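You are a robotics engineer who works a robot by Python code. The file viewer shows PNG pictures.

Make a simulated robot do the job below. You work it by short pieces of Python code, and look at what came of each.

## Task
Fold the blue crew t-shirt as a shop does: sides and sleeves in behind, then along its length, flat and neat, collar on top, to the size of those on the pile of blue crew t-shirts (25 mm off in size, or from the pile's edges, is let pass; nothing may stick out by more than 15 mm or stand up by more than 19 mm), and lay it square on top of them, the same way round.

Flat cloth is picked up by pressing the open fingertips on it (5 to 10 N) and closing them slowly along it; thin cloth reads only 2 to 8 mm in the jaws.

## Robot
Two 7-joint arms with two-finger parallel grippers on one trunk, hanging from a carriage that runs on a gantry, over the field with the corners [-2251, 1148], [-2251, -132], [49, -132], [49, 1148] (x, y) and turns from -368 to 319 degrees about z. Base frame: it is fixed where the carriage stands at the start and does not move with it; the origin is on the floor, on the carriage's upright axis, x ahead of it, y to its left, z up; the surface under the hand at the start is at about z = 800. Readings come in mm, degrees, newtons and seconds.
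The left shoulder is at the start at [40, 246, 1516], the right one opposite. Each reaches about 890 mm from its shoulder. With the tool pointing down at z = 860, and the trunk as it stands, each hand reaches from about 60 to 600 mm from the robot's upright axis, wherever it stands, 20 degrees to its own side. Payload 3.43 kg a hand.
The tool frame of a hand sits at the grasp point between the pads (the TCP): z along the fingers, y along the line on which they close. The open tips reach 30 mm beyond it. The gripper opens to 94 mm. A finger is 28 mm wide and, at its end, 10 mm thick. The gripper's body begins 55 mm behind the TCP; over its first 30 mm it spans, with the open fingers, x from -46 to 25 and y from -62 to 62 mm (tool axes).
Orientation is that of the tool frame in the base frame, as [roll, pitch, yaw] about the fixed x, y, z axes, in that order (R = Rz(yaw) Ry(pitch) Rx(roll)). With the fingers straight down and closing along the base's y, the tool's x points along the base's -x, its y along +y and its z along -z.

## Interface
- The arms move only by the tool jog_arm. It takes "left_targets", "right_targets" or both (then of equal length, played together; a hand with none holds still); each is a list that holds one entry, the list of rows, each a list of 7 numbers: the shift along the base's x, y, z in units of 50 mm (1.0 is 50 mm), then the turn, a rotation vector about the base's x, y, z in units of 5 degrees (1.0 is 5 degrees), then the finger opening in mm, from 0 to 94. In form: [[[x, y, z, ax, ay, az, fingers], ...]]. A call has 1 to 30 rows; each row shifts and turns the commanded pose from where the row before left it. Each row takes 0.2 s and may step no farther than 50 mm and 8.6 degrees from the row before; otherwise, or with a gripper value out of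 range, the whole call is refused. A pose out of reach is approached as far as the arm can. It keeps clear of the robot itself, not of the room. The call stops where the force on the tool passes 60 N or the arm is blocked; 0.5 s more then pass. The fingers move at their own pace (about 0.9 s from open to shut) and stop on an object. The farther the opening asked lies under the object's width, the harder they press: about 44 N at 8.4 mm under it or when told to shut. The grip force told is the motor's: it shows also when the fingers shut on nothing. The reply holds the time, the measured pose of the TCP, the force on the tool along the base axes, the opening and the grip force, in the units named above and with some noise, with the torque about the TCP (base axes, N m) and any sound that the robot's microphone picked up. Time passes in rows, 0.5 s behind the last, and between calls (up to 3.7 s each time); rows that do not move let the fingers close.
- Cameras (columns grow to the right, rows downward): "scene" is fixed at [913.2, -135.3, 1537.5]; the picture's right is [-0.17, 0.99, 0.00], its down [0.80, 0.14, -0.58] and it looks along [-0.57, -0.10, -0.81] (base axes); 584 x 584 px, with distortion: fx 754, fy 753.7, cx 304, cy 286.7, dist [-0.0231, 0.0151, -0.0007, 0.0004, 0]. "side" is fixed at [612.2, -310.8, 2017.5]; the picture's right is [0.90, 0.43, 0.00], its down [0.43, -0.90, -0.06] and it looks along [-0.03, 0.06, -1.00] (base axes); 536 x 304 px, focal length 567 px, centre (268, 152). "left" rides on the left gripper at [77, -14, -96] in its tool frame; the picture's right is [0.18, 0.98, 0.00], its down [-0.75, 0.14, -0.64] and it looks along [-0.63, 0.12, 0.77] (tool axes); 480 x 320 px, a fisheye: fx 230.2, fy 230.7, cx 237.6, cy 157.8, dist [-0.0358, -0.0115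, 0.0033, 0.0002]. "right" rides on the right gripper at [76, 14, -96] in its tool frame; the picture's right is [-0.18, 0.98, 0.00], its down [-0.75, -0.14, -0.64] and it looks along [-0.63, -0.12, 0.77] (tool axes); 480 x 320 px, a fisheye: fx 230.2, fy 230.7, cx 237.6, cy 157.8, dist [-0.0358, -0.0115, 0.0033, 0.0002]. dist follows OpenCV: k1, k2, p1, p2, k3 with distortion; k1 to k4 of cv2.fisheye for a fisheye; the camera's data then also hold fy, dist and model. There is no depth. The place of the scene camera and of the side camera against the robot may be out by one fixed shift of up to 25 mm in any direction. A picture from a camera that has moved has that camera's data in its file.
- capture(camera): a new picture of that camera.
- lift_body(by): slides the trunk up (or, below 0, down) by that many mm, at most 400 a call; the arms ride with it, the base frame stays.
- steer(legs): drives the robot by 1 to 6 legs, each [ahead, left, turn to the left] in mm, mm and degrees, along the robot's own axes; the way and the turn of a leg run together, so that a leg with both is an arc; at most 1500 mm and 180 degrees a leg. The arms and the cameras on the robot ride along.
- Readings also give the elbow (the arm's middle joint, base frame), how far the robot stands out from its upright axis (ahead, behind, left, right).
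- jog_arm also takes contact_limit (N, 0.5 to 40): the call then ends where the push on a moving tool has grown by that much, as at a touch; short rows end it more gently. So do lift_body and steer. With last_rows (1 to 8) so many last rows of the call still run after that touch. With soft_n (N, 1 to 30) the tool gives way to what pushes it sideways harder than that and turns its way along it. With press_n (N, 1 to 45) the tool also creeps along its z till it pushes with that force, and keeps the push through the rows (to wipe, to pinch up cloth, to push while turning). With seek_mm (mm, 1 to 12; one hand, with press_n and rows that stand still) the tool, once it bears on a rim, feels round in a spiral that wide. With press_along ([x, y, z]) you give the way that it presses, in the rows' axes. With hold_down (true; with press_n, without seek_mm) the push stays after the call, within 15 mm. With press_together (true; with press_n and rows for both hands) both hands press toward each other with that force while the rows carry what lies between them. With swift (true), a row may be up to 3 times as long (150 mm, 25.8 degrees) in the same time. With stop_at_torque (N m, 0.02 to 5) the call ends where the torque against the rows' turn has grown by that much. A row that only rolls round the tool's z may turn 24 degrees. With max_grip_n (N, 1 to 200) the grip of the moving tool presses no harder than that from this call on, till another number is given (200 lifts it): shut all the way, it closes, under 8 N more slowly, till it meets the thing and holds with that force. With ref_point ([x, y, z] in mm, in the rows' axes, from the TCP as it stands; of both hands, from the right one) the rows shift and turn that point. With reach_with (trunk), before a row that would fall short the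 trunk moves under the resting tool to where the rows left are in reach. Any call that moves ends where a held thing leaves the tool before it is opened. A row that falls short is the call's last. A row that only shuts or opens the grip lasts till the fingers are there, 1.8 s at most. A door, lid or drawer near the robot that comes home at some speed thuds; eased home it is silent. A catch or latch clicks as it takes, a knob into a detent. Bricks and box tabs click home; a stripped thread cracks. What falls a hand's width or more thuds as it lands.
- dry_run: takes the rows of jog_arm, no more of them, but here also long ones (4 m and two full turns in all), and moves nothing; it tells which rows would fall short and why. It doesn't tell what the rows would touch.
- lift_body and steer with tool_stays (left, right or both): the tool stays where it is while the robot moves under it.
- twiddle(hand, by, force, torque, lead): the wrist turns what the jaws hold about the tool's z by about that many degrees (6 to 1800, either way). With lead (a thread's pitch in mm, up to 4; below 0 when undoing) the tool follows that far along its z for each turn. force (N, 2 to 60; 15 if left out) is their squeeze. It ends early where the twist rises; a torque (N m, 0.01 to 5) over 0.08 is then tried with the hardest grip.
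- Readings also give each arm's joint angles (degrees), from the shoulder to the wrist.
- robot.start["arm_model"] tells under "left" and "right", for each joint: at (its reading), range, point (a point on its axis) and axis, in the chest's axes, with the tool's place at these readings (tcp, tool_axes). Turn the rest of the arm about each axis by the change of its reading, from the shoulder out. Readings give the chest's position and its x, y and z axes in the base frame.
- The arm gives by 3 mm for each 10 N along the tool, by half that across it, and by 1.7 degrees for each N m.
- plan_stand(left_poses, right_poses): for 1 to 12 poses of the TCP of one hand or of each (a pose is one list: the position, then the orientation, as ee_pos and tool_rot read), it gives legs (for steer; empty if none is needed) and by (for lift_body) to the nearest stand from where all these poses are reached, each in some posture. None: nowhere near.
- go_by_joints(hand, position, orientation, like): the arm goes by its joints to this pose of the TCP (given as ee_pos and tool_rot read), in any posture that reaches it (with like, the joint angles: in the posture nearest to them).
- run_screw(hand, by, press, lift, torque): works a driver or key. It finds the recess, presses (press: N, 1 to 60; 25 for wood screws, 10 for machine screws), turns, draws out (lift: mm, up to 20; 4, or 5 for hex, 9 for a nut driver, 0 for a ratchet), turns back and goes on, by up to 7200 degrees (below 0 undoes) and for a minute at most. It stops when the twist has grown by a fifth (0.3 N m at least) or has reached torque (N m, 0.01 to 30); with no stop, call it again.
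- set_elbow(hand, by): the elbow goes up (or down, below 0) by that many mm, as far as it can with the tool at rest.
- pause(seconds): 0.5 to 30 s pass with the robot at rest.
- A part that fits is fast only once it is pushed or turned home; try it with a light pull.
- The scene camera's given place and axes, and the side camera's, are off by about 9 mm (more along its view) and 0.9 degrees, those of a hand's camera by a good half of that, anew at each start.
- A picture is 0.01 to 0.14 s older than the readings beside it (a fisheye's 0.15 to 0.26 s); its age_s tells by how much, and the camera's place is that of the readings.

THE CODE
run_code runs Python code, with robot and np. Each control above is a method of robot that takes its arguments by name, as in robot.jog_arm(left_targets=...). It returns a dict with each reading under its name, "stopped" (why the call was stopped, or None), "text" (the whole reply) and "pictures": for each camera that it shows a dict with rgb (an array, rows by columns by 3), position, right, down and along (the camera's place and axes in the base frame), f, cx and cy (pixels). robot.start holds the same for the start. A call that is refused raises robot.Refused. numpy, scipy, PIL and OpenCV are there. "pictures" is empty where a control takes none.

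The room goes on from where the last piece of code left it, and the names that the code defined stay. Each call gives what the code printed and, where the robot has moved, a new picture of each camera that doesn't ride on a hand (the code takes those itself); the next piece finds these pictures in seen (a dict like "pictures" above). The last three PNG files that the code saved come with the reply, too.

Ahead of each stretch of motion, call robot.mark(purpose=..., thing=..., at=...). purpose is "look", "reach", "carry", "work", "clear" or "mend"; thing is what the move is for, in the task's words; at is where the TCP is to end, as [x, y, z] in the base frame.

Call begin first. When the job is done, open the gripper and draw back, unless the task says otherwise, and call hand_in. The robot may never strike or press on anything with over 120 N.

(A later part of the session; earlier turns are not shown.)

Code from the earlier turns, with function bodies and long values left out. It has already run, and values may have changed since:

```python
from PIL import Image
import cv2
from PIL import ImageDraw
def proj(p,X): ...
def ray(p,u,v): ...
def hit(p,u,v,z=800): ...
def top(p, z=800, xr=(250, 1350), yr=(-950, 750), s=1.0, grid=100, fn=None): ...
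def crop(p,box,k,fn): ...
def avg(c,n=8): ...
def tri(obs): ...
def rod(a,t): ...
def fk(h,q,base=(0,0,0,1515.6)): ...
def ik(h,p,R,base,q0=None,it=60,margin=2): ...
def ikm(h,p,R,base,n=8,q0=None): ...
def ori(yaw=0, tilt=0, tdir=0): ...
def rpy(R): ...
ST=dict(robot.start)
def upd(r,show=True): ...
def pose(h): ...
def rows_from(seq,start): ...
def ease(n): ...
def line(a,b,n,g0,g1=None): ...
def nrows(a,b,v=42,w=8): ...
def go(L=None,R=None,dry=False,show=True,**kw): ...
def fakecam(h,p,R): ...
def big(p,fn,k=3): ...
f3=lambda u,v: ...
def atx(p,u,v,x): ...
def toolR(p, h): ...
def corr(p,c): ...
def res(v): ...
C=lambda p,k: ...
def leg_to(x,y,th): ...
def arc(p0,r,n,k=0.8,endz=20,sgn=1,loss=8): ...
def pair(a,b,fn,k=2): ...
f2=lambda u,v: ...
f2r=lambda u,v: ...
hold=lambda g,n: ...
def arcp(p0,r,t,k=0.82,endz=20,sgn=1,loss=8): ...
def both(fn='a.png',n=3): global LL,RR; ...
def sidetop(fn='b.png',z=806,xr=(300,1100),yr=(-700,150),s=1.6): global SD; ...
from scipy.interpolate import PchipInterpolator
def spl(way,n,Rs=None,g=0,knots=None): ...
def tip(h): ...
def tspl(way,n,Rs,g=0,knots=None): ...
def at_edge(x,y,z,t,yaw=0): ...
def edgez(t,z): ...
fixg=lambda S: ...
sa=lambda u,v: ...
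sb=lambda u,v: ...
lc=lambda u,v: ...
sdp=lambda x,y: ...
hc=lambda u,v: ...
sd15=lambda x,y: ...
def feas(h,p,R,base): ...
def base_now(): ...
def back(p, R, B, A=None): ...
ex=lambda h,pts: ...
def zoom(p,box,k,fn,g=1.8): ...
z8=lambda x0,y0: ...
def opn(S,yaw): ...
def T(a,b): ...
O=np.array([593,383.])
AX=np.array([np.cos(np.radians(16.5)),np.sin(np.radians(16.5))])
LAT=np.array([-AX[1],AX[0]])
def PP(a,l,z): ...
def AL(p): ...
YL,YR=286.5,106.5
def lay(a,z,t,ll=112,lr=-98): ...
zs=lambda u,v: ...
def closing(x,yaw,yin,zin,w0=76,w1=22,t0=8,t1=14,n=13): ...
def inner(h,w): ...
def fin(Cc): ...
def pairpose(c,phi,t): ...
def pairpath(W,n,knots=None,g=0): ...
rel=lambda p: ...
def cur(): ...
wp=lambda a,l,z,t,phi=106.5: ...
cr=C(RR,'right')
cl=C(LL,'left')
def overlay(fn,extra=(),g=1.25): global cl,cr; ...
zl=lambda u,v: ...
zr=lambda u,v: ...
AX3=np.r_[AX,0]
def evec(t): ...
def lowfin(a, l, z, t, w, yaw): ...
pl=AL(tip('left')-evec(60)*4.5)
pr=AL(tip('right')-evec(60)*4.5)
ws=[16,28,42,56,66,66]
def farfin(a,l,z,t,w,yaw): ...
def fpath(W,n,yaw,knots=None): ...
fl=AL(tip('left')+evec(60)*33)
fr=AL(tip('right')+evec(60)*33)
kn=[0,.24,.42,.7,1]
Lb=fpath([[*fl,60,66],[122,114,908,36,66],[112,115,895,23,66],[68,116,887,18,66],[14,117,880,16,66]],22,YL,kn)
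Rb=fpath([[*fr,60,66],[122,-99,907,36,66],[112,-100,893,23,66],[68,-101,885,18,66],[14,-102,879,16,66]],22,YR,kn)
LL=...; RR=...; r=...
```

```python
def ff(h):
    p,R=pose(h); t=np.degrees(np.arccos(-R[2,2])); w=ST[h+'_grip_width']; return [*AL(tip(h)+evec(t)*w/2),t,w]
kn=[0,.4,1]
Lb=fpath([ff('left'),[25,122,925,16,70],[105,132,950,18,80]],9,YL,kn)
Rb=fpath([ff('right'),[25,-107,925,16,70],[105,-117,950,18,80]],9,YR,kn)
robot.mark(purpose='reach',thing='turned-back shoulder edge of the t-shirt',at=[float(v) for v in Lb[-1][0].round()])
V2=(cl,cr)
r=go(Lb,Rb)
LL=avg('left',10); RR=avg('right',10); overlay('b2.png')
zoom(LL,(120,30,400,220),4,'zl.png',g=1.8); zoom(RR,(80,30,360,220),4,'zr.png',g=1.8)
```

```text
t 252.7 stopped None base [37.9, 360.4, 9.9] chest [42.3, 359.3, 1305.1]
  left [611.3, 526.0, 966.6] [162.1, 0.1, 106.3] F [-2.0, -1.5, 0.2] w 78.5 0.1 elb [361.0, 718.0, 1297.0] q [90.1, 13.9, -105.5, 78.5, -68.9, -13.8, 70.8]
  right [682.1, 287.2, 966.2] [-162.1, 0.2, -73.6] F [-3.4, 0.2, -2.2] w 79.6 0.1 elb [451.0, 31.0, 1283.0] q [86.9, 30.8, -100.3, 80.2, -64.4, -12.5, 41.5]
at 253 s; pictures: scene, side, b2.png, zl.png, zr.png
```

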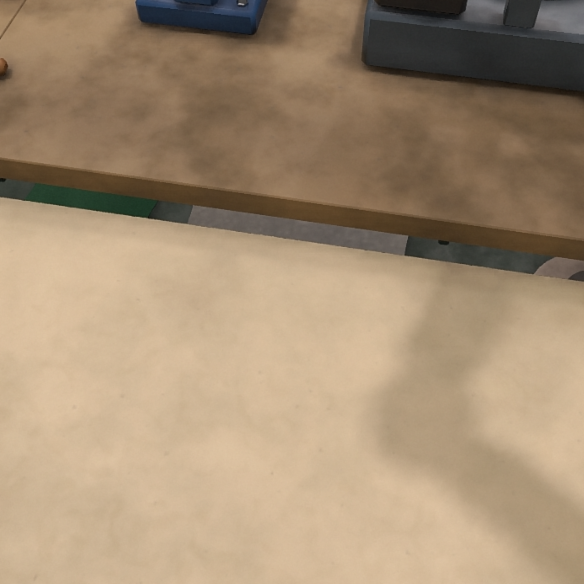

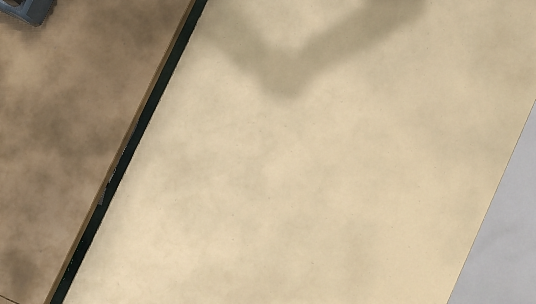

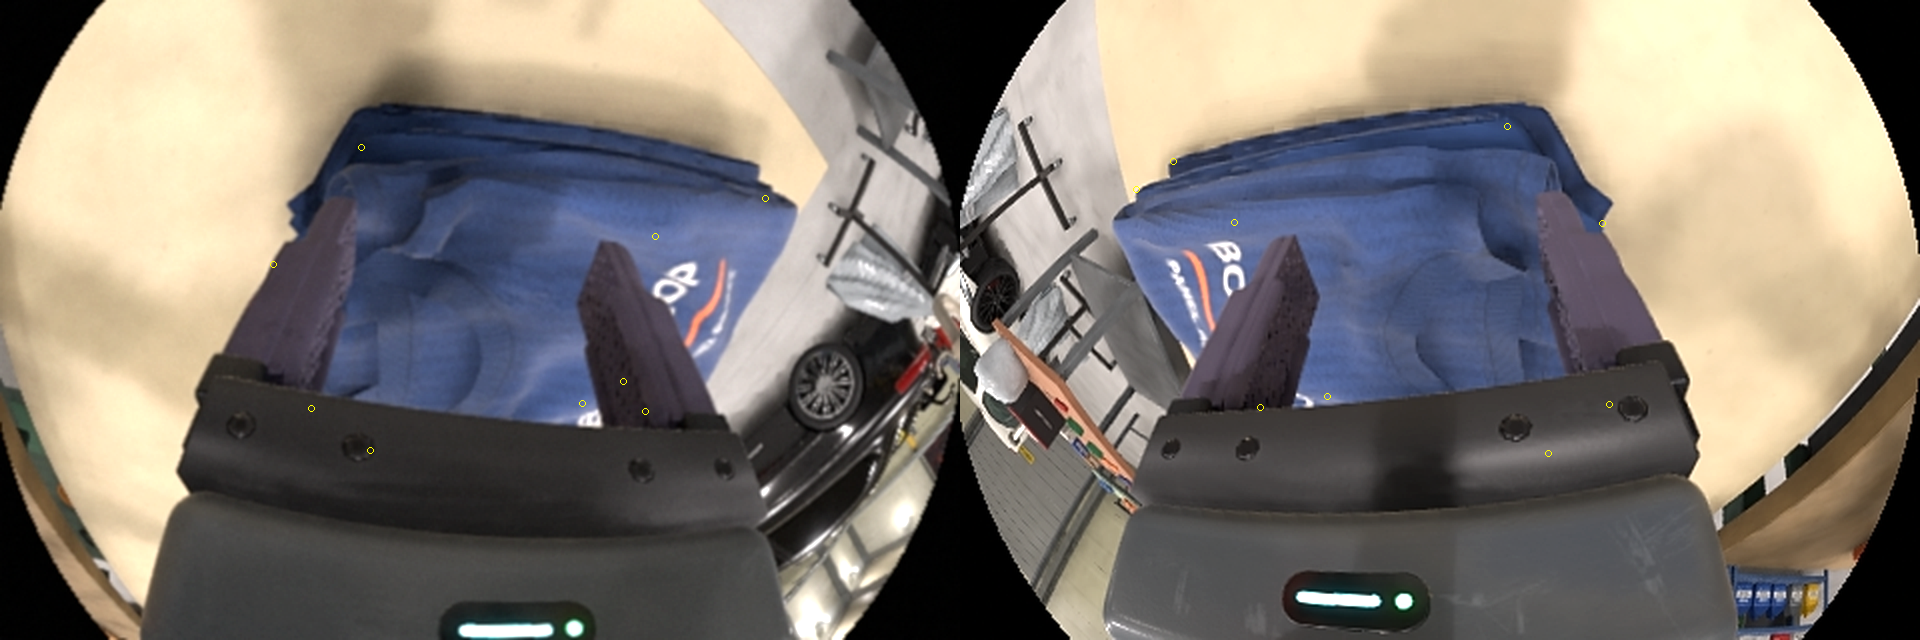

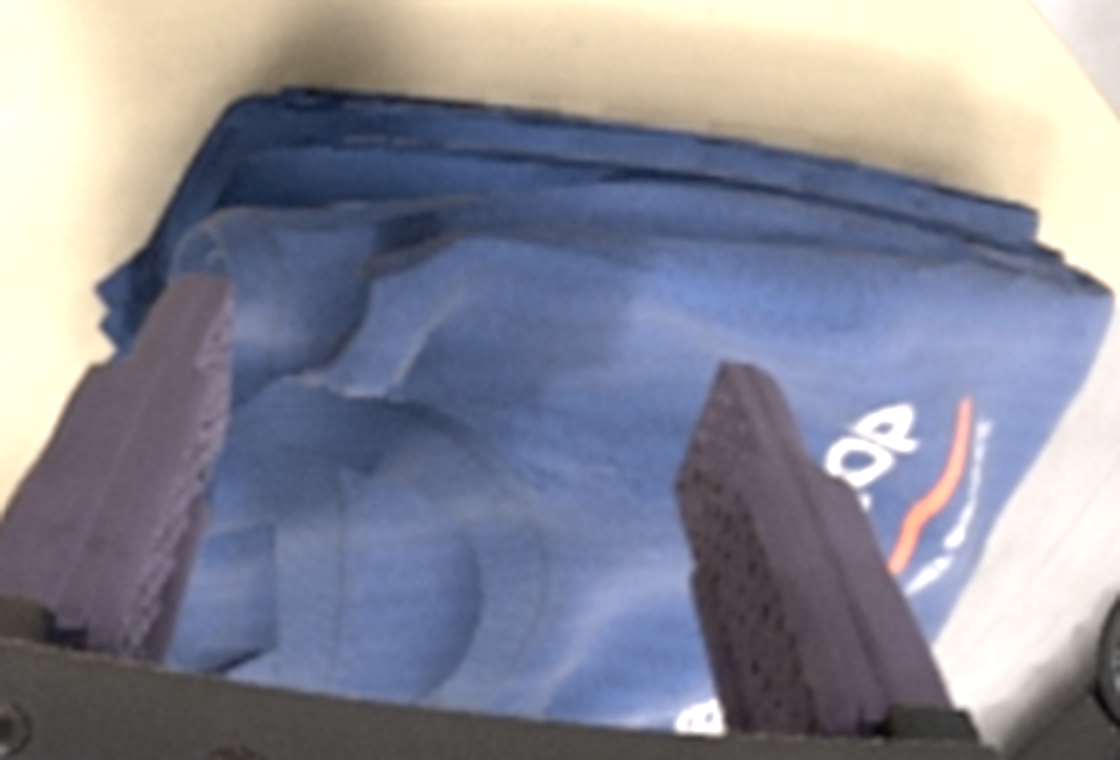

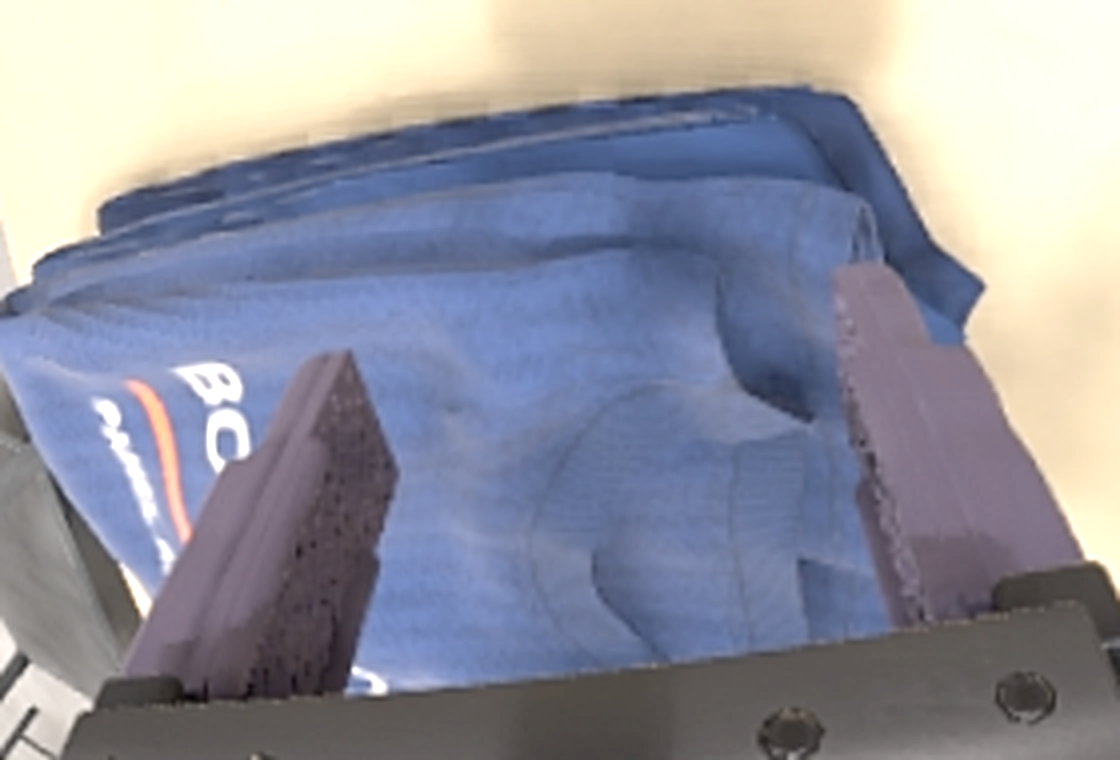

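```python
V3=(cl,cr)
def ptop(p,z,ar=(-60,400),lr=(-200,200),s=2.2,grid=50,g=1.6):
    A_,L_=np.meshgrid(np.arange(ar[1],ar[0],-1/s),np.arange(lr[1],lr[0],-1/s),indexing='ij')
    X=O[0]+A_*AX[0]+L_*LAT[0]; Y=O[1]+A_*AX[1]+L_*LAT[1]
    uv=proj(p,np.stack([X,Y,np.full_like(X,z)],-1)).astype(np.float32)
    im=cv2.remap(np.ascontiguousarray(p['rgb']),uv[...,0],uv[...,1],cv2.INTER_CUBIC)
    I=Image.fromarray(np.clip(im.astype(float)*g,0,255).astype(np.uint8)); d=ImageDraw.Draw(I,'RGBA')
    for a in range(int(np.ceil(ar[0]/grid))*grid,ar[1]+1,grid):
        v=(ar[1]-a)*s; d.line([(0,v),(I.width,v)],fill=(255,0,0,60)); d.text((2,v+1),str(a),fill=(255,0,0,255))
    for l in range(int(np.ceil(lr[0]/grid))*grid,lr[1]+1,grid):
        u=(lr[1]-l)*s; d.line([(u,0),(u,I.height)],fill=(255,0,0,60)); d.text((u+2,2),str(l),fill=(255,0,0,255))
    return I
def two(a,b,fn):
    im=Image.new('RGB',(a.width+b.width,max(a.height,b.height))); im.paste(a,(0,0)); im.paste(b,(a.width,0)); im.save(fn)
two(ptop(cl,880),ptop(cr,880),'t.png')
zl=lambda u,v:(120+u/4,30+v/4); zr=lambda u,v:(80+u/4,30+v/4)
for nm,a,b in [('front collar inner',zl(480,590),zr(592,575)),('front collar outer',zl(548,560),zr(530,530)),('back neck mid',zl(275,615),zr(800,560))]:
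    p,e=T((cl,a),(cr,b)); print(nm,AL(p).round(),e)
for z in (865,875,885,895):
    print(z,'hem corner L',AL(hit(cl,*zl(205,222),z)).round(),'sh L',AL(hit(cl,*zl(362,272),z)).round(),'neck L',AL(hit(cl,*zl(280,378),z)).round(),'| hem corner R',AL(hit(cr,*zr(862,198),z)).round(),'sh R',AL(hit(cr,*zr(712,258),z)).round(),'neck R',AL(hit(cr,*zr(815,425),z)).round())
```

```text
front collar inner [119.   6. 869.] 3.3
front collar outer [149.   3. 855.] 0.0
back neck mid [ 53.  -2. 863.] 1.4
865 hem corner L [ 28. 129. 865.] sh L [ 66. 116. 865.] neck L [ 49.  87. 865.] | hem corner R [  30. -118.  865.] sh R [  67. -102.  865.] neck R [ 46. -54. 865.]
875 hem corner L [ 27. 134. 875.] sh L [ 63. 121. 875.] neck L [ 47.  93. 875.] | hem corner R [  29. -122.  875.] sh R [  64. -107.  875.] neck R [ 44. -61. 875.]
885 hem corner L [ 26. 138. 885.] sh L [ 60. 126. 885.] neck L [ 45. 100. 885.] | hem corner R [  28. -126.  885.] sh R [  61. -112.  885.] neck R [ 42. -68. 885.]
895 hem corner L [ 26. 142. 895.] sh L [ 58. 131. 895.] neck L [ 43. 106. 895.] | hem corner R [  27. -130.  895.] sh R [  58. -117.  895.] neck R [ 40. -76. 895.]
at 253 s; pictures: t.png
```

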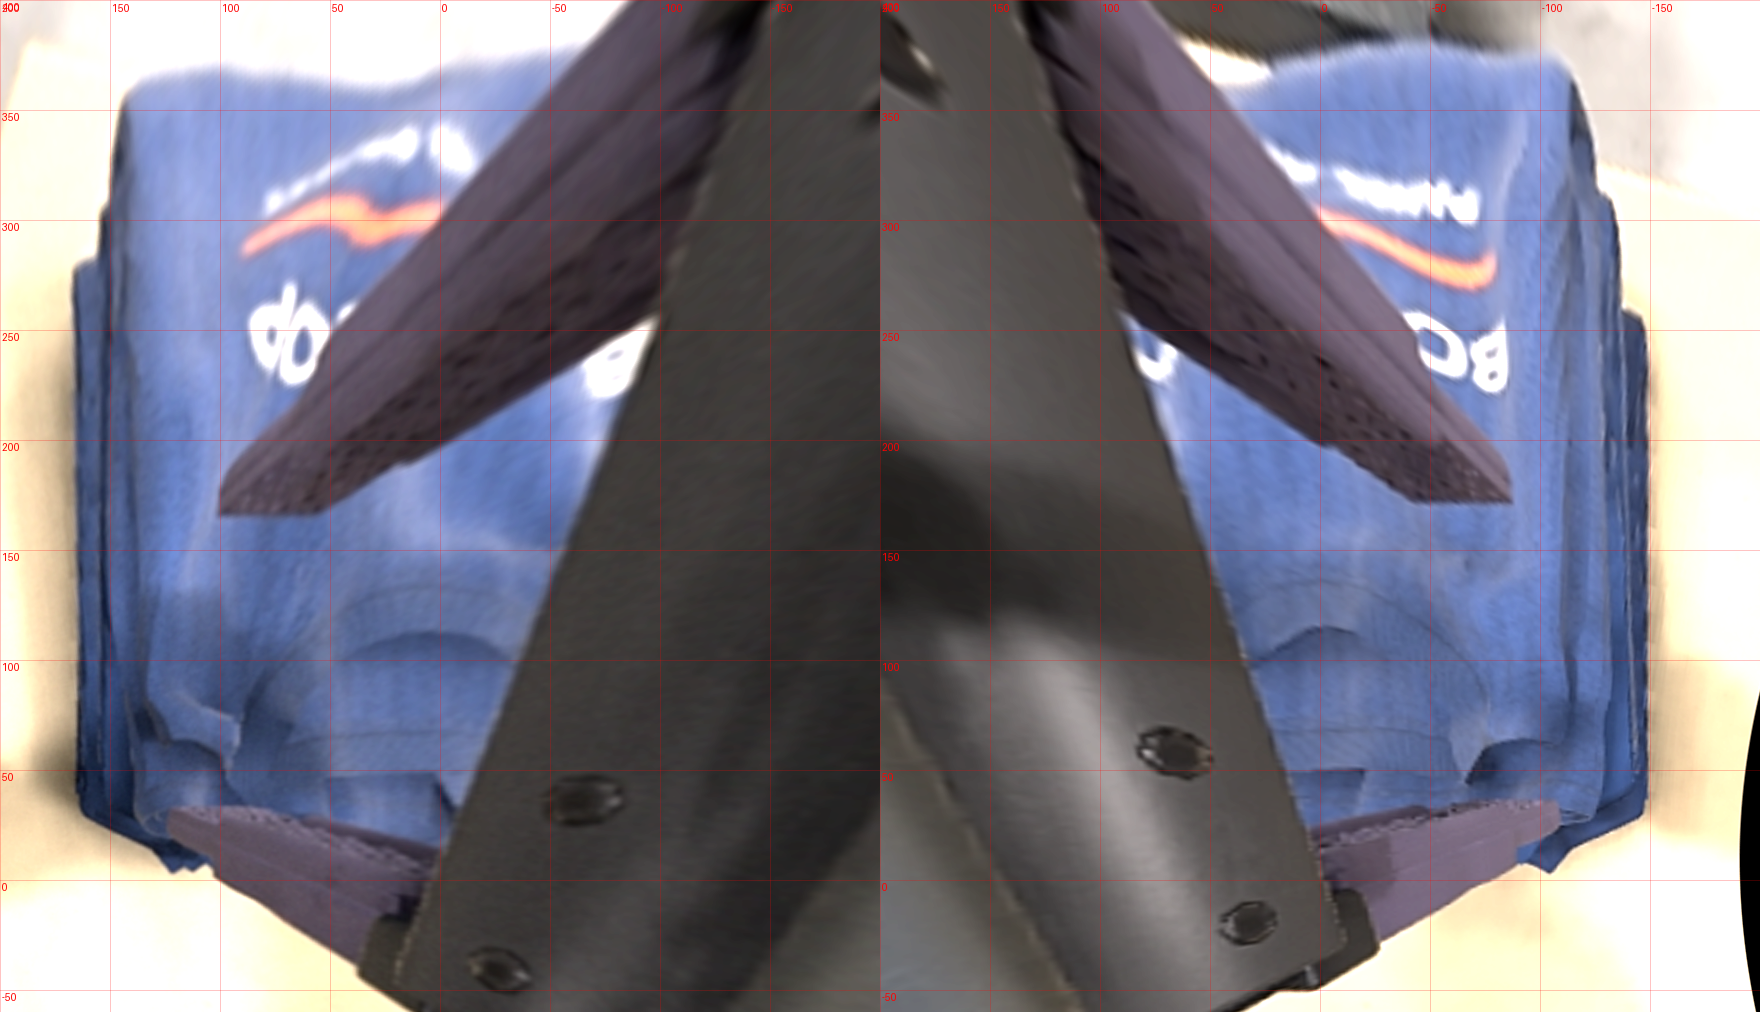

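```python
def nf(h):
    p,R=pose(h); t=np.degrees(np.arccos(-R[2,2])); w=ST[h+'_grip_width']; return [*AL(tip(h)-evec(t)*w/2),t,w]
def npath(W,n,yaw,knots=None):
    W=np.array(W,float); k=np.linspace(0,1,len(W)) if knots is None else np.array(knots,float)
    f=PchipInterpolator(k,W,axis=0); return [lowfin(*f(t),yaw) for t in np.clip(ease(n),0,1)]
print(np.round(nf('left')),np.round(nf('right')))
Lb=npath([nf('left'),[8,120,912,45,62],[10,112,892,62,50]],10,YL)
Rb=npath([nf('right'),[8,-105,912,45,62],[10,-97,892,62,50]],10,YR)
r=go(Lb,Rb,dry=True)
if 'every row' in r['text']:
    robot.mark(purpose='mend',thing='shoulder edges of the t-shirt',at=[float(v) for v in Lb[-1][0].round()])
    r=go(Lb,Rb)
    LL=avg('left',10); RR=avg('right',10); overlay('b2.png'); V4=(cl,cr)
    zoom(LL,(160,30,360,210),6,'zl.png',g=2.0); zoom(RR,(120,30,320,210),6,'zr.png',g=2.0)
```

```text
[ 30. 132. 926.  18.  78.] [  30. -117.  925.   18.   80.]
every row is in reach
t 255.2 stopped None base [37.9, 360.4, 9.9] chest [42.3, 359.4, 1306.5]
  left [556.3, 489.0, 927.4] [117.8, 0.0, 106.5] F [1.3, -0.2, -1.8] w 51.5 0.1 elb [367.0, 664.0, 1231.0] q [79.7, 4.3, -119.1, 93.7, -78.1, -73.4, 109.2]
  right [615.8, 288.9, 928.6] [-117.9, -0.2, -73.5] F [-4.8, 1.1, -2.3] w 49.7 0.0 elb [412.0, -41.0, 1230.0] q [77.6, 42.6, -128.8, 108.9, 26.6, -57.1, 0.8]
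at 255 s; pictures: scene, side, b2.png, zl.png, zr.png
```

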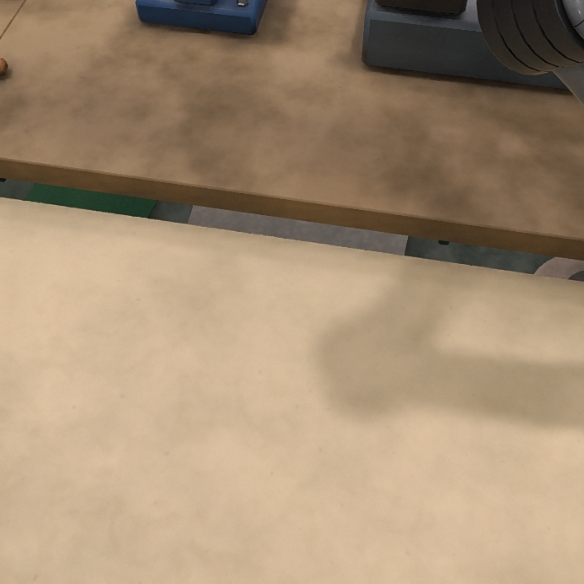

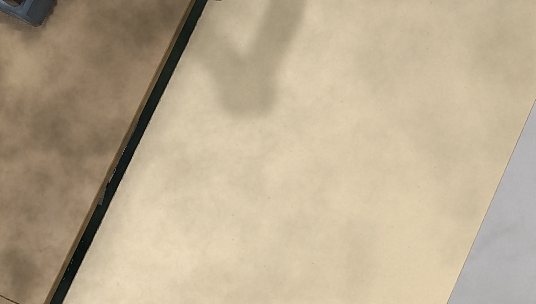

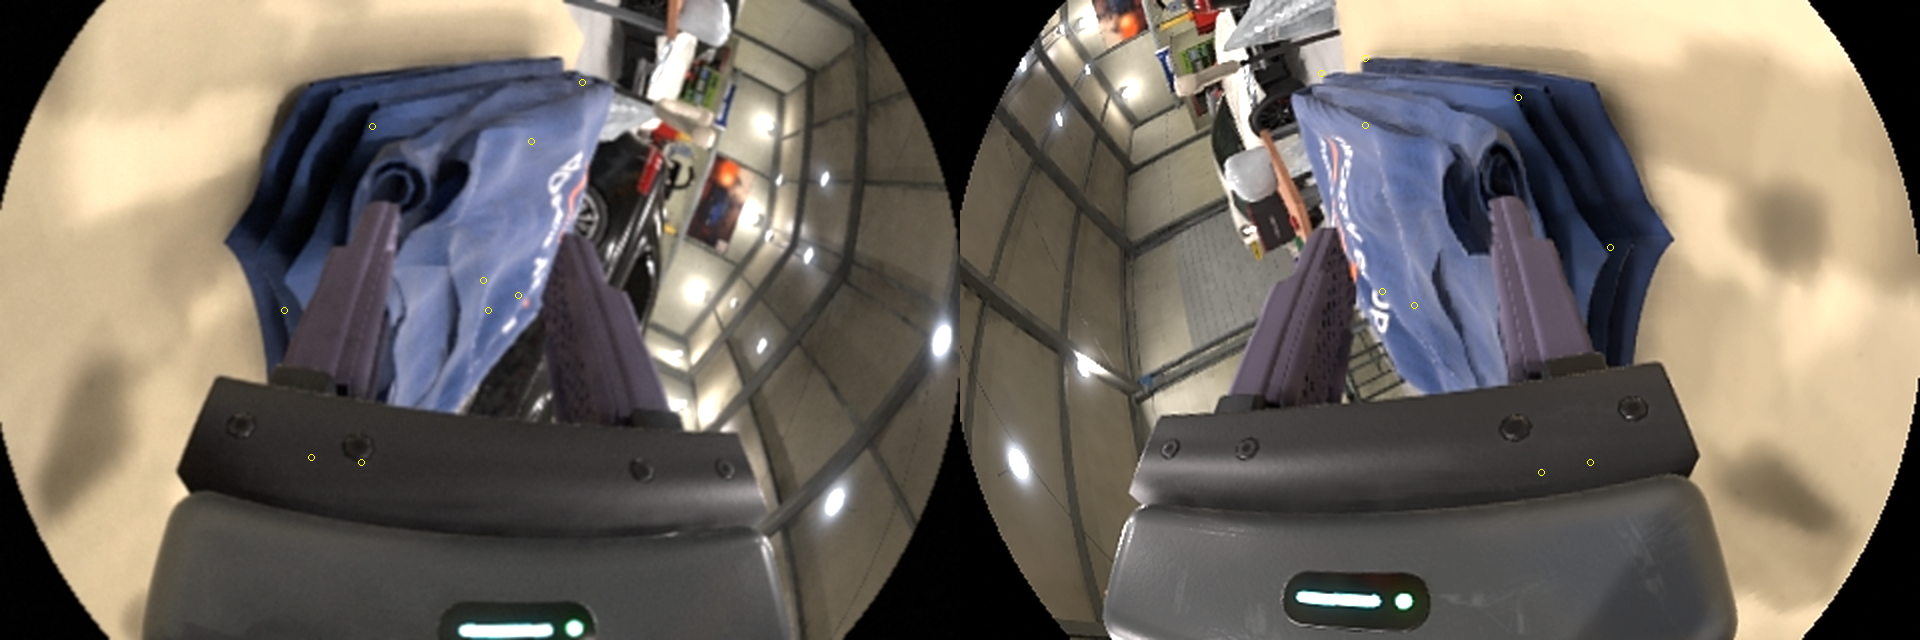

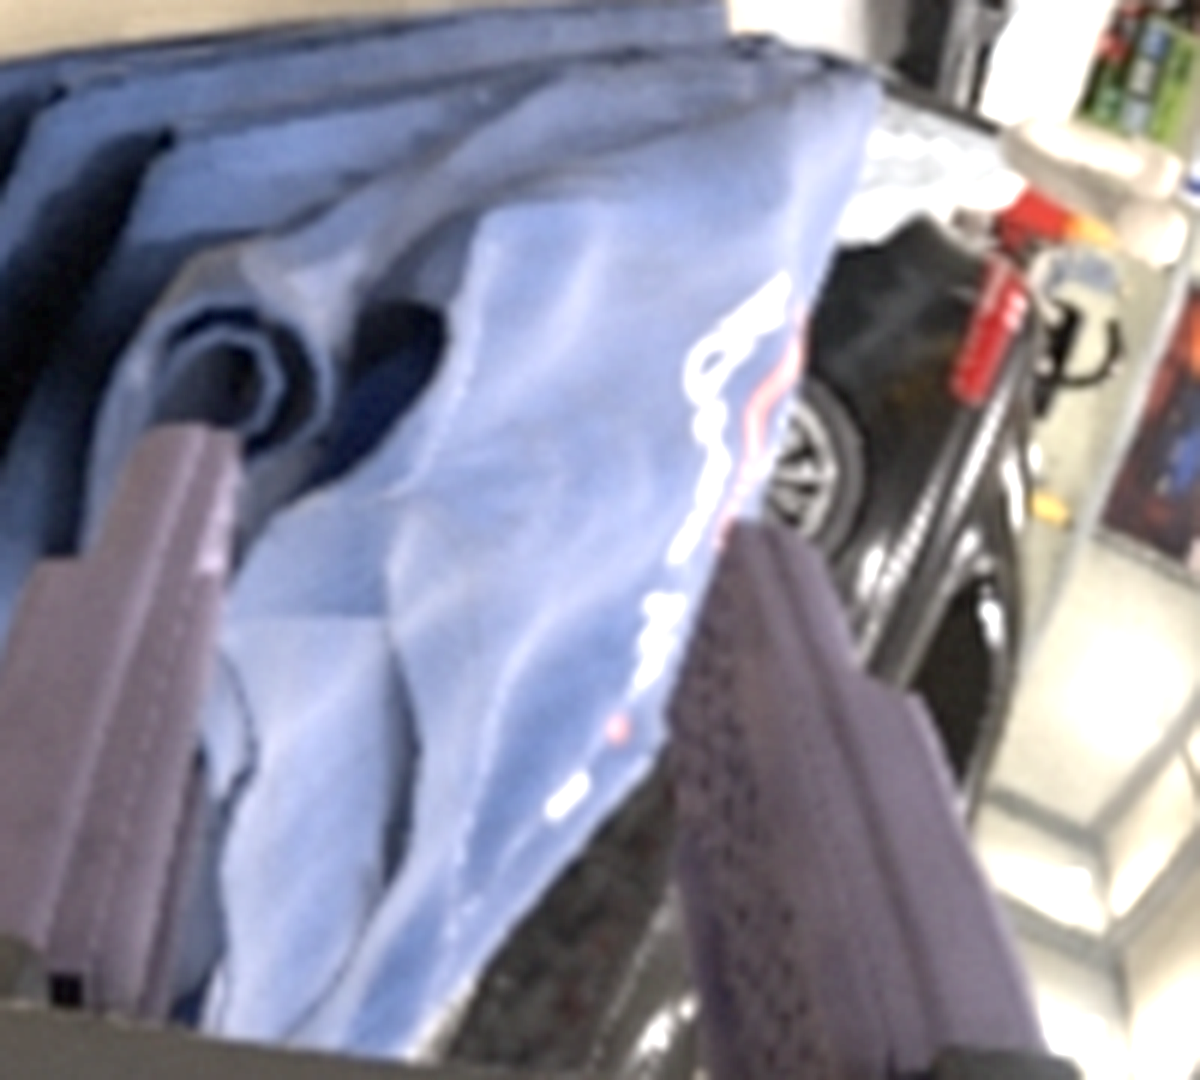

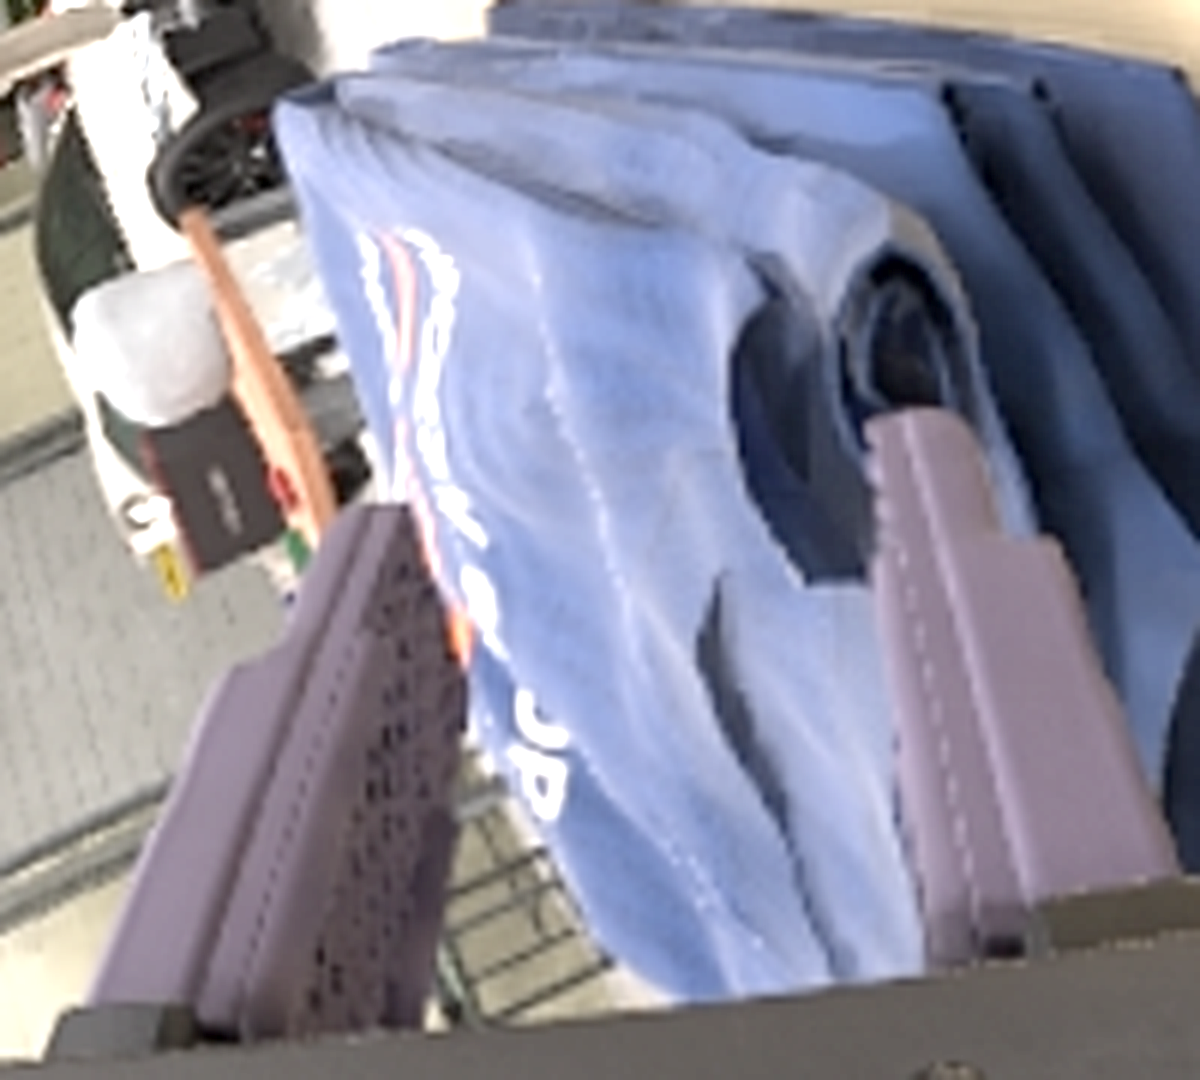

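```python
def virt(p,target,fov=45,W=600,H=450,g=1.9):
    o=np.array(p['position']); f=np.array(target)-o; f/=np.linalg.norm(f); r=np.cross(f,[0,0,1.]); r/=np.linalg.norm(r); d=np.cross(f,r)
    F=W/2/np.tan(np.radians(fov/2)); U,V=np.meshgrid(np.arange(W)-W/2,np.arange(H)-H/2)
    P=o+100*(f+U[...,None]/F*r+V[...,None]/F*d); uv=proj(p,P).astype(np.float32)
    im=cv2.remap(np.ascontiguousarray(p['rgb']),uv[...,0],uv[...,1],cv2.INTER_LANCZOS4)
    im=np.clip(255*(im/255.)**0.85*g*0.8,0,255).astype(np.uint8)
    return dict(img=Image.fromarray(im),o=o,f=f,r=r,d=d,F=F,W=W,H=H)
def vray(v,u,w): D=v['f']+(u-v['W']/2)/v['F']*v['r']+(w-v['H']/2)/v['F']*v['d']; return D/np.linalg.norm(D)
def vproj(v,P): q=np.array(P)-v['o']; return np.array([v['W']/2+v['F']*(q@v['r'])/(q@v['f']),v['H']/2+v['F']*(q@v['d'])/(q@v['f'])])
def vtri(obs):
    A=np.zeros((3,3));b=np.zeros(3)
    for v,u,w in obs:
        d=vray(v,u,w); M=np.eye(3)-np.outer(d,d); A+=M; b+=M@v['o']
    X=np.linalg.solve(A,b); return AL(X).round(1),[(vproj(v,X)-[u,w]).round().tolist() for v,u,w in obs]
VL=[virt(V[0],PP(55,105,878),fov=f) for V,f in ((V2,50),(V3,36),(V4,42))]
VR=[virt(V[1],PP(55,-90,878),fov=f) for V,f in ((V2,50),(V3,36),(V4,42))]
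im=Image.new('RGB',(1800,900))
for i in range(3): im.paste(VL[i]['img'],(600*i,0)); im.paste(VR[i]['img'],(600*i,450))
im.save('v.png'); print([AL(v['o']).round() for v in VL+VR])
```

```text
[array([-70., 195., 992.]), array([  11.,  212., 1056.]), array([-101.,  191.,  960.]), array([ -72., -180.,  993.]), array([   8., -195., 1058.]), array([-105., -174.,  960.])]
at 255 s; pictures: v.png
```

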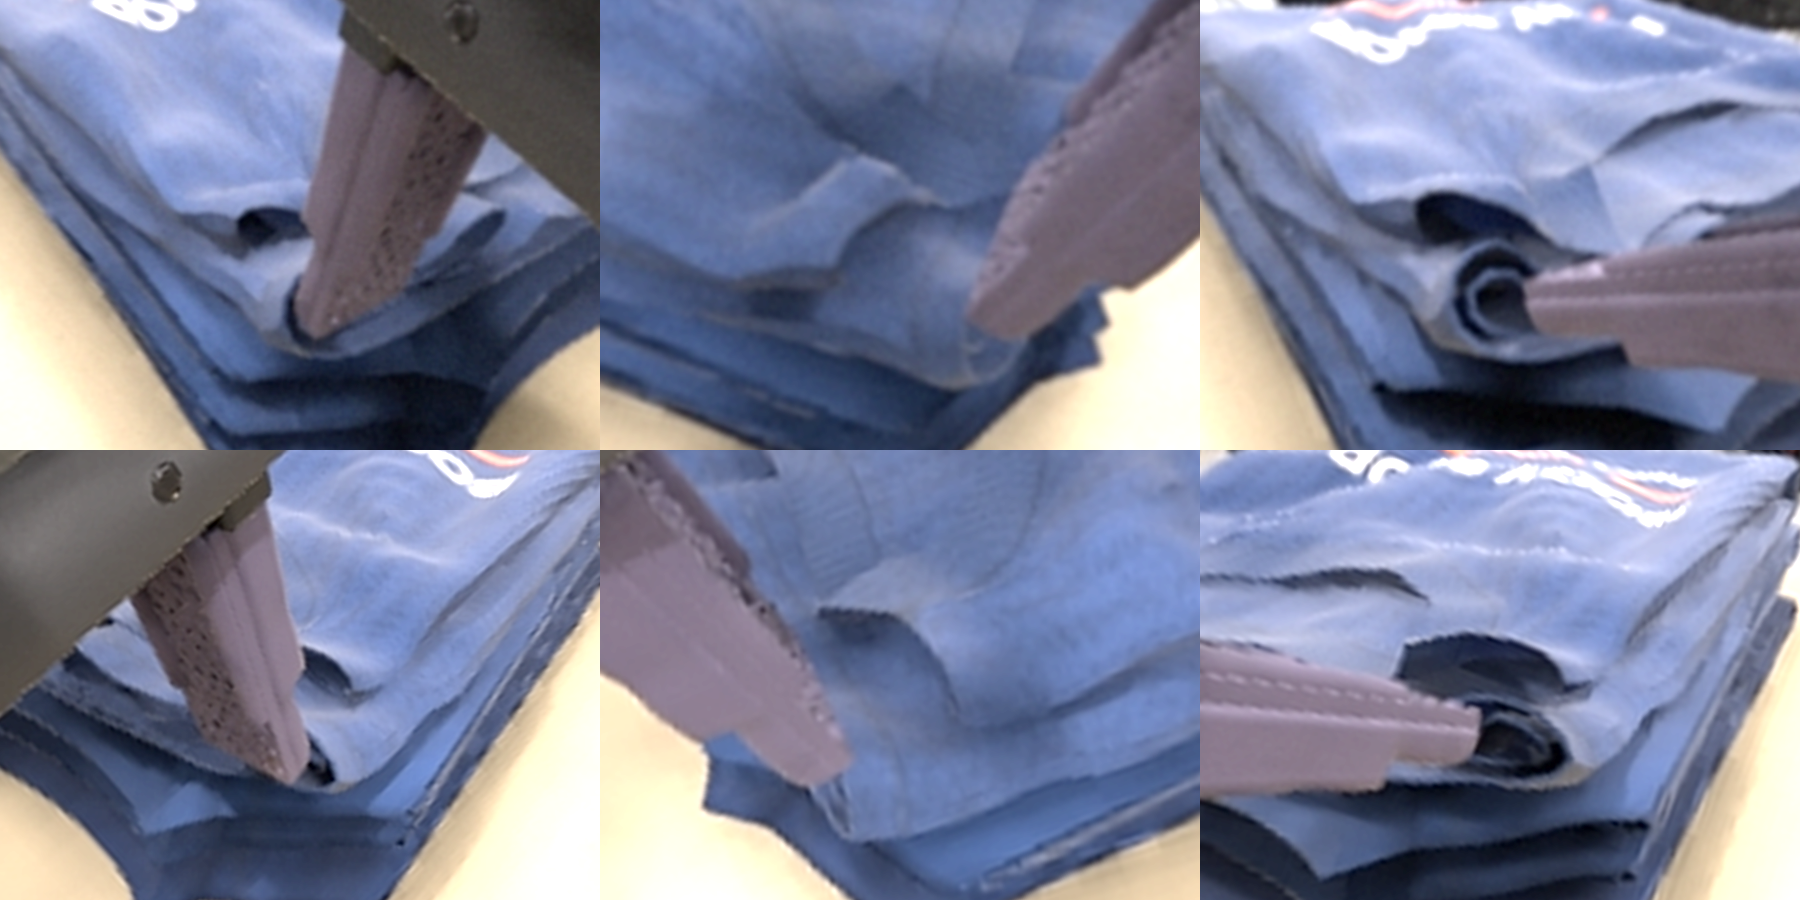

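```python
A2,A3,A4=VL
print('L corner',vtri([(A2,238,220),(A3,235,268),(A4,218,205)]))
print('L arch',vtri([(A2,268,207),(A3,270,215),(A4,255,192)]))
print('L neck',vtri([(A3,345,205),(A4,365,250)]),vtri([(A3,300,200),(A4,330,215)]))
print('L hem loop out',vtri([(A2,292,325),(A3,365,375),(A4,250,300)]))
print('L hem loop bottom',vtri([(A2,330,355),(A3,410,365),(A4,300,360)]))
print('L side knee',vtri([(A2,178,212),(A3,115,280),(A4,140,203)]))
A2,A3,A4=VR
print('R neck',vtri([(A3,218,160),(A4,205,198)]))
print('R arch',vtri([(A3,315,170),(A4,280,185)]),vtri([(A2,325,203),(A3,340,210),(A4,330,198)]))
print('R corner',vtri([(A2,352,240),(A3,355,265),(A4,365,235)]))
print('R hem loop out',vtri([(A2,335,325),(A3,255,388),(A4,367,310)]))
def vhit(v,u,w,z): D=vray(v,u,w); return AL(v['o']+D*(z-v['o'][2])/D[2]).round()
def vhita(v,u,w,a): D=vray(v,u,w); o=AL(v['o']); return AL(v['o']+D*(a-o[0])/(D[:2]@AX)).round()
print('L loop top',[vhita(VL[2],290,243,a) for a in (25,32)],'L flap by neck',[vhita(VL[2],350,255,a) for a in (35,45)])
print('R loop top',[vhita(VR[2],310,252,a) for a in (25,32)],'R flap by neck',[vhita(VR[2],200,228,a) for a in (35,45)])
# epipolar help: points along the V4 arch edge, swept over a
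for nm,Vs,pts in (('L',VL,[(218,205),(235,195),(265,193),(300,202),(330,220),(350,240)]),('R',VR,[(205,198),(240,187),(280,185),(320,194),(350,212),(365,235)])):
    im=Vs[1]['img'].resize((1200,900),Image.LANCZOS); d=ImageDraw.Draw(im)
    for u,w in pts:
        for a in (40,50,60,70,80):
            P=vhita(Vs[2],u,w,a); q=vproj(Vs[1],PP(*P))*2; d.ellipse([q[0]-2,q[1]-2,q[0]+2,q[1]+2],fill=(255,255,0) if a!=60 else (255,0,0))
        print(nm,(u,w),[vhita(Vs[2],u,w,a).tolist() for a in (50,60,70)])
    im.save(nm+'e.png')
```

```text
L corner (array([ 61.9, 123.5, 884.1]), [[-5.0, -1.0], [3.0, -2.0], [2.0, 2.0]])
L arch (array([ 59.6, 113.1, 887. ]), [[-0.0, -5.0], [-4.0, 10.0], [7.0, -0.0]])
L neck (array([ 49. ,  89.7, 869.6]), [[1.0, -2.0], [-2.0, 1.0]]) (array([ 57.7,  96.2, 877. ]), [[4.0, -5.0], [-5.0, 3.0]])
L hem loop out (array([ 27.3, 131.3, 875.9]), [[-12.0, -4.0], [9.0, -6.0], [4.0, 8.0]])
L hem loop bottom (array([ 20.8, 122.1, 863.6]), [[-7.0, -1.0], [2.0, 1.0], [7.0, 0.0]])
L side knee (array([ 86.8, 133.2, 877.3]), [[-12.0, -3.0], [5.0, 0.0], [11.0, 3.0]])
R neck (array([ 42.9, -70. , 885.8]), [[-1.0, -1.0], [1.0, 1.0]])
R arch (array([ 62.7, -80.5, 884.2]), [[-1.0, -2.0], [2.0, 1.0]]) (array([ 63.5, -93.6, 883. ]), [[1.0, -1.0], [1.0, 2.0], [-2.0, -0.0]])
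R corner (array([  62.6, -104.1,  874.8]), [[1.0, -3.0], [1.0, 3.0], [-3.0, 1.0]])
R hem loop out (array([  30.2, -119.8,  873.5]), [[3.0, -0.0], [-4.0, -5.0], [2.0, 3.0]])
L loop top [array([ 25., 124., 890.]), array([ 32., 120., 886.])] L flap by neck [array([ 35., 103., 878.]), array([ 45.,  96., 872.])]
R loop top [array([  25., -108.,  888.]), array([  32., -105.,  884.])] R flap by neck [array([ 35., -73., 882.]), array([ 45., -66., 876.])]
L (218, 205) [[50.0, 129.0, 890.0], [60.0, 125.0, 886.0], [70.0, 121.0, 881.0]]
L (235, 195) [[50.0, 125.0, 892.0], [60.0, 120.0, 887.0], [70.0, 116.0, 883.0]]
L (265, 193) [[50.0, 117.0, 891.0], [60.0, 112.0, 886.0], [70.0, 107.0, 882.0]]
L (300, 202) [[50.0, 108.0, 887.0], [60.0, 102.0, 882.0], [70.0, 97.0, 877.0]]
L (330, 220) [[50.0, 99.0, 880.0], [60.0, 93.0, 875.0], [70.0, 87.0, 870.0]]
L (350, 240) [[50.0, 93.0, 873.0], [60.0, 87.0, 867.0], [70.0, 80.0, 862.0]]
R (205, 198) [[50.0, -65.0, 882.0], [60.0, -58.0, 877.0], [70.0, -50.0, 872.0]]
R (240, 187) [[50.0, -76.0, 887.0], [60.0, -69.0, 883.0], [70.0, -63.0, 878.0]]
R (280, 185) [[50.0, -87.0, 890.0], [60.0, -81.0, 886.0], [70.0, -76.0, 881.0]]
R (320, 194) [[50.0, -98.0, 890.0], [60.0, -93.0, 885.0], [70.0, -88.0, 881.0]]
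R (350, 212) [[50.0, -106.0, 887.0], [60.0, -102.0, 882.0], [70.0, -97.0, 877.0]]
R (365, 235) [[50.0, -110.0, 882.0], [60.0, -106.0, 877.0], [70.0, -102.0, 872.0]]
at 255 s; pictures: Le.png, Re.png
```

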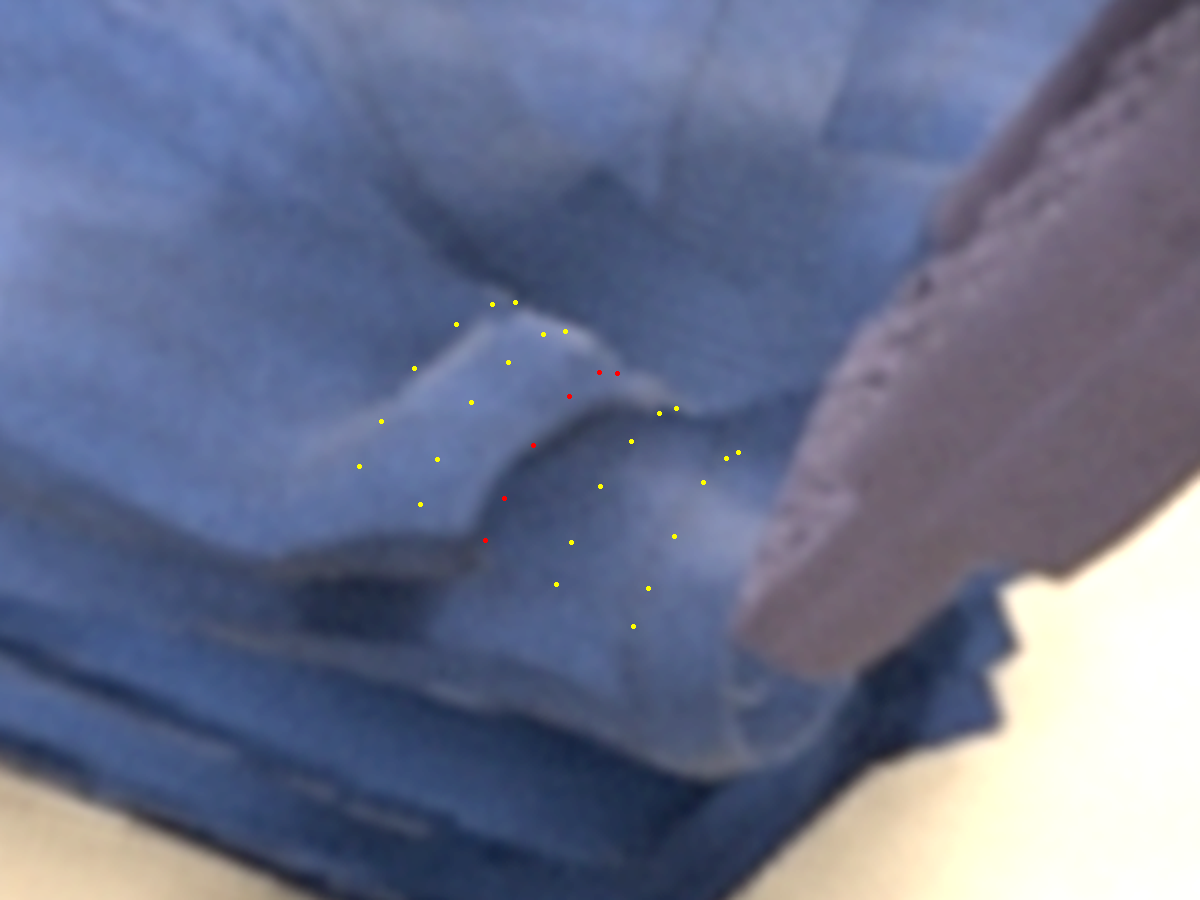

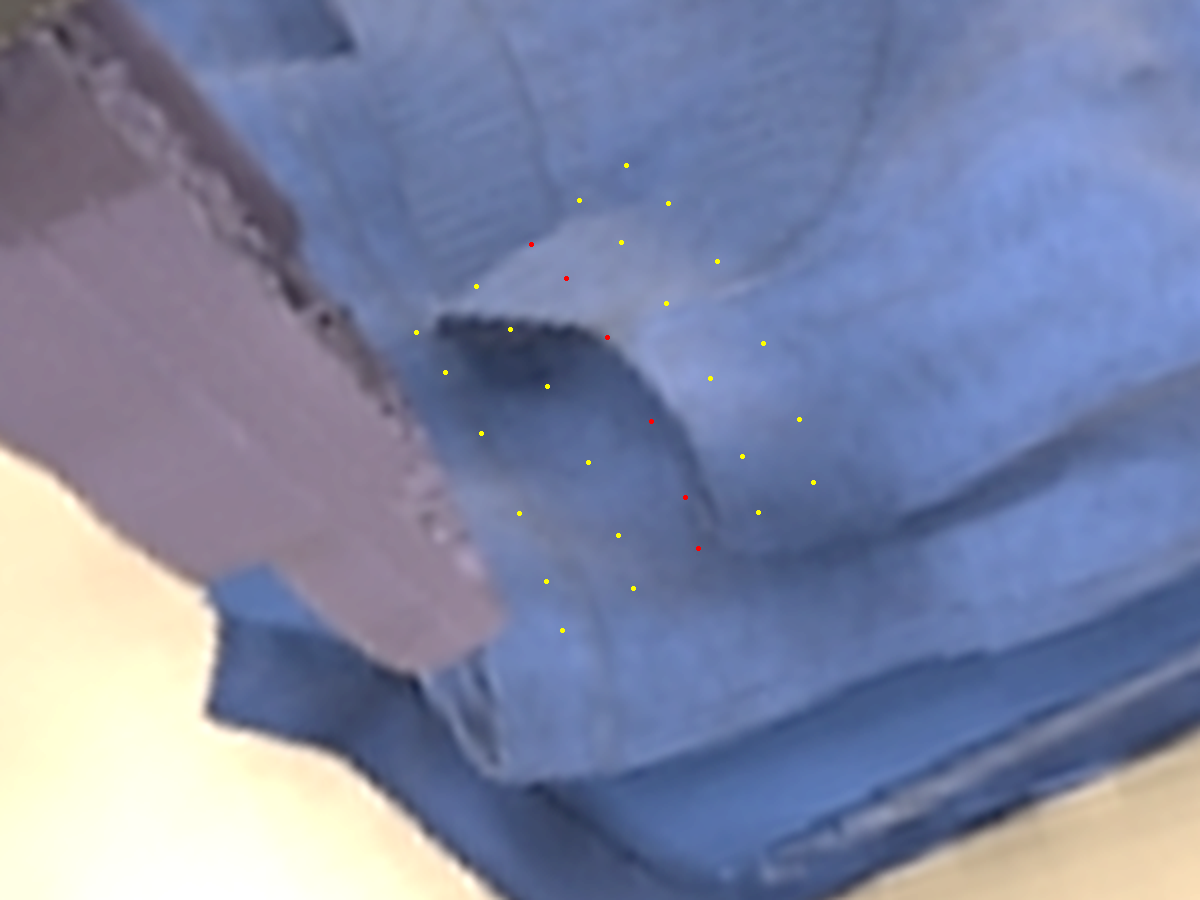

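```python
def t2(*obs):
    X,e=tri([(p,u,v) for p,(u,v) in obs]); return AL(X).round(),np.round(np.abs(e).max(),1)
Lp=lambda u,v:(u/2,v/2); Rp=lambda u,v:((u-960)/2,v/2)
print('far R top corner',t2((V2[1],Rp(1010,268)),(V3[1],Rp(1113,217)),(V4[1],Rp(1292,94))))
print('pile R top corner',t2((V2[1],Rp(1033,238)),(V3[1],Rp(1138,190)),(V4[1],Rp(1325,79))))
print('far L top corner',t2((V2[0],Lp(899,262)),(V3[0],Lp(798,208)),(V4[0],Lp(613,90))))
print('bar R end',t2((V2[1],Rp(1061,300)),(V3[1],Rp(1186,251)),(V4[1],Rp(1331,139))))
print('bar L end',t2((V2[0],Lp(850,310)),(V3[0],Lp(723,260)),(V4[0],Lp(587,165))))
FL=[virt(V[0],PP(270,60,880),fov=f) for V,f in ((V2,40),(V3,48),(V4,36))]
FR=[virt(V[1],PP(270,-45,880),fov=f) for V,f in ((V2,40),(V3,48),(V4,36))]
im=Image.new('RGB',(1800,900))
for i in range(3): im.paste(FL[i]['img'],(600*i,0)); im.paste(FR[i]['img'],(600*i,450))
im.save('v.png')
```

```text
far R top corner (array([ 342., -118.,  890.]), np.float64(1.4))
pile R top corner (array([ 349., -122.,  853.]), np.float64(1.4))
far L top corner (array([346., 143., 888.]), np.float64(2.1))
bar R end (array([283., -75., 879.]), np.float64(1.2))
bar L end (array([260.,  94., 897.]), np.float64(7.9))
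at 255 s; pictures: v.png
```

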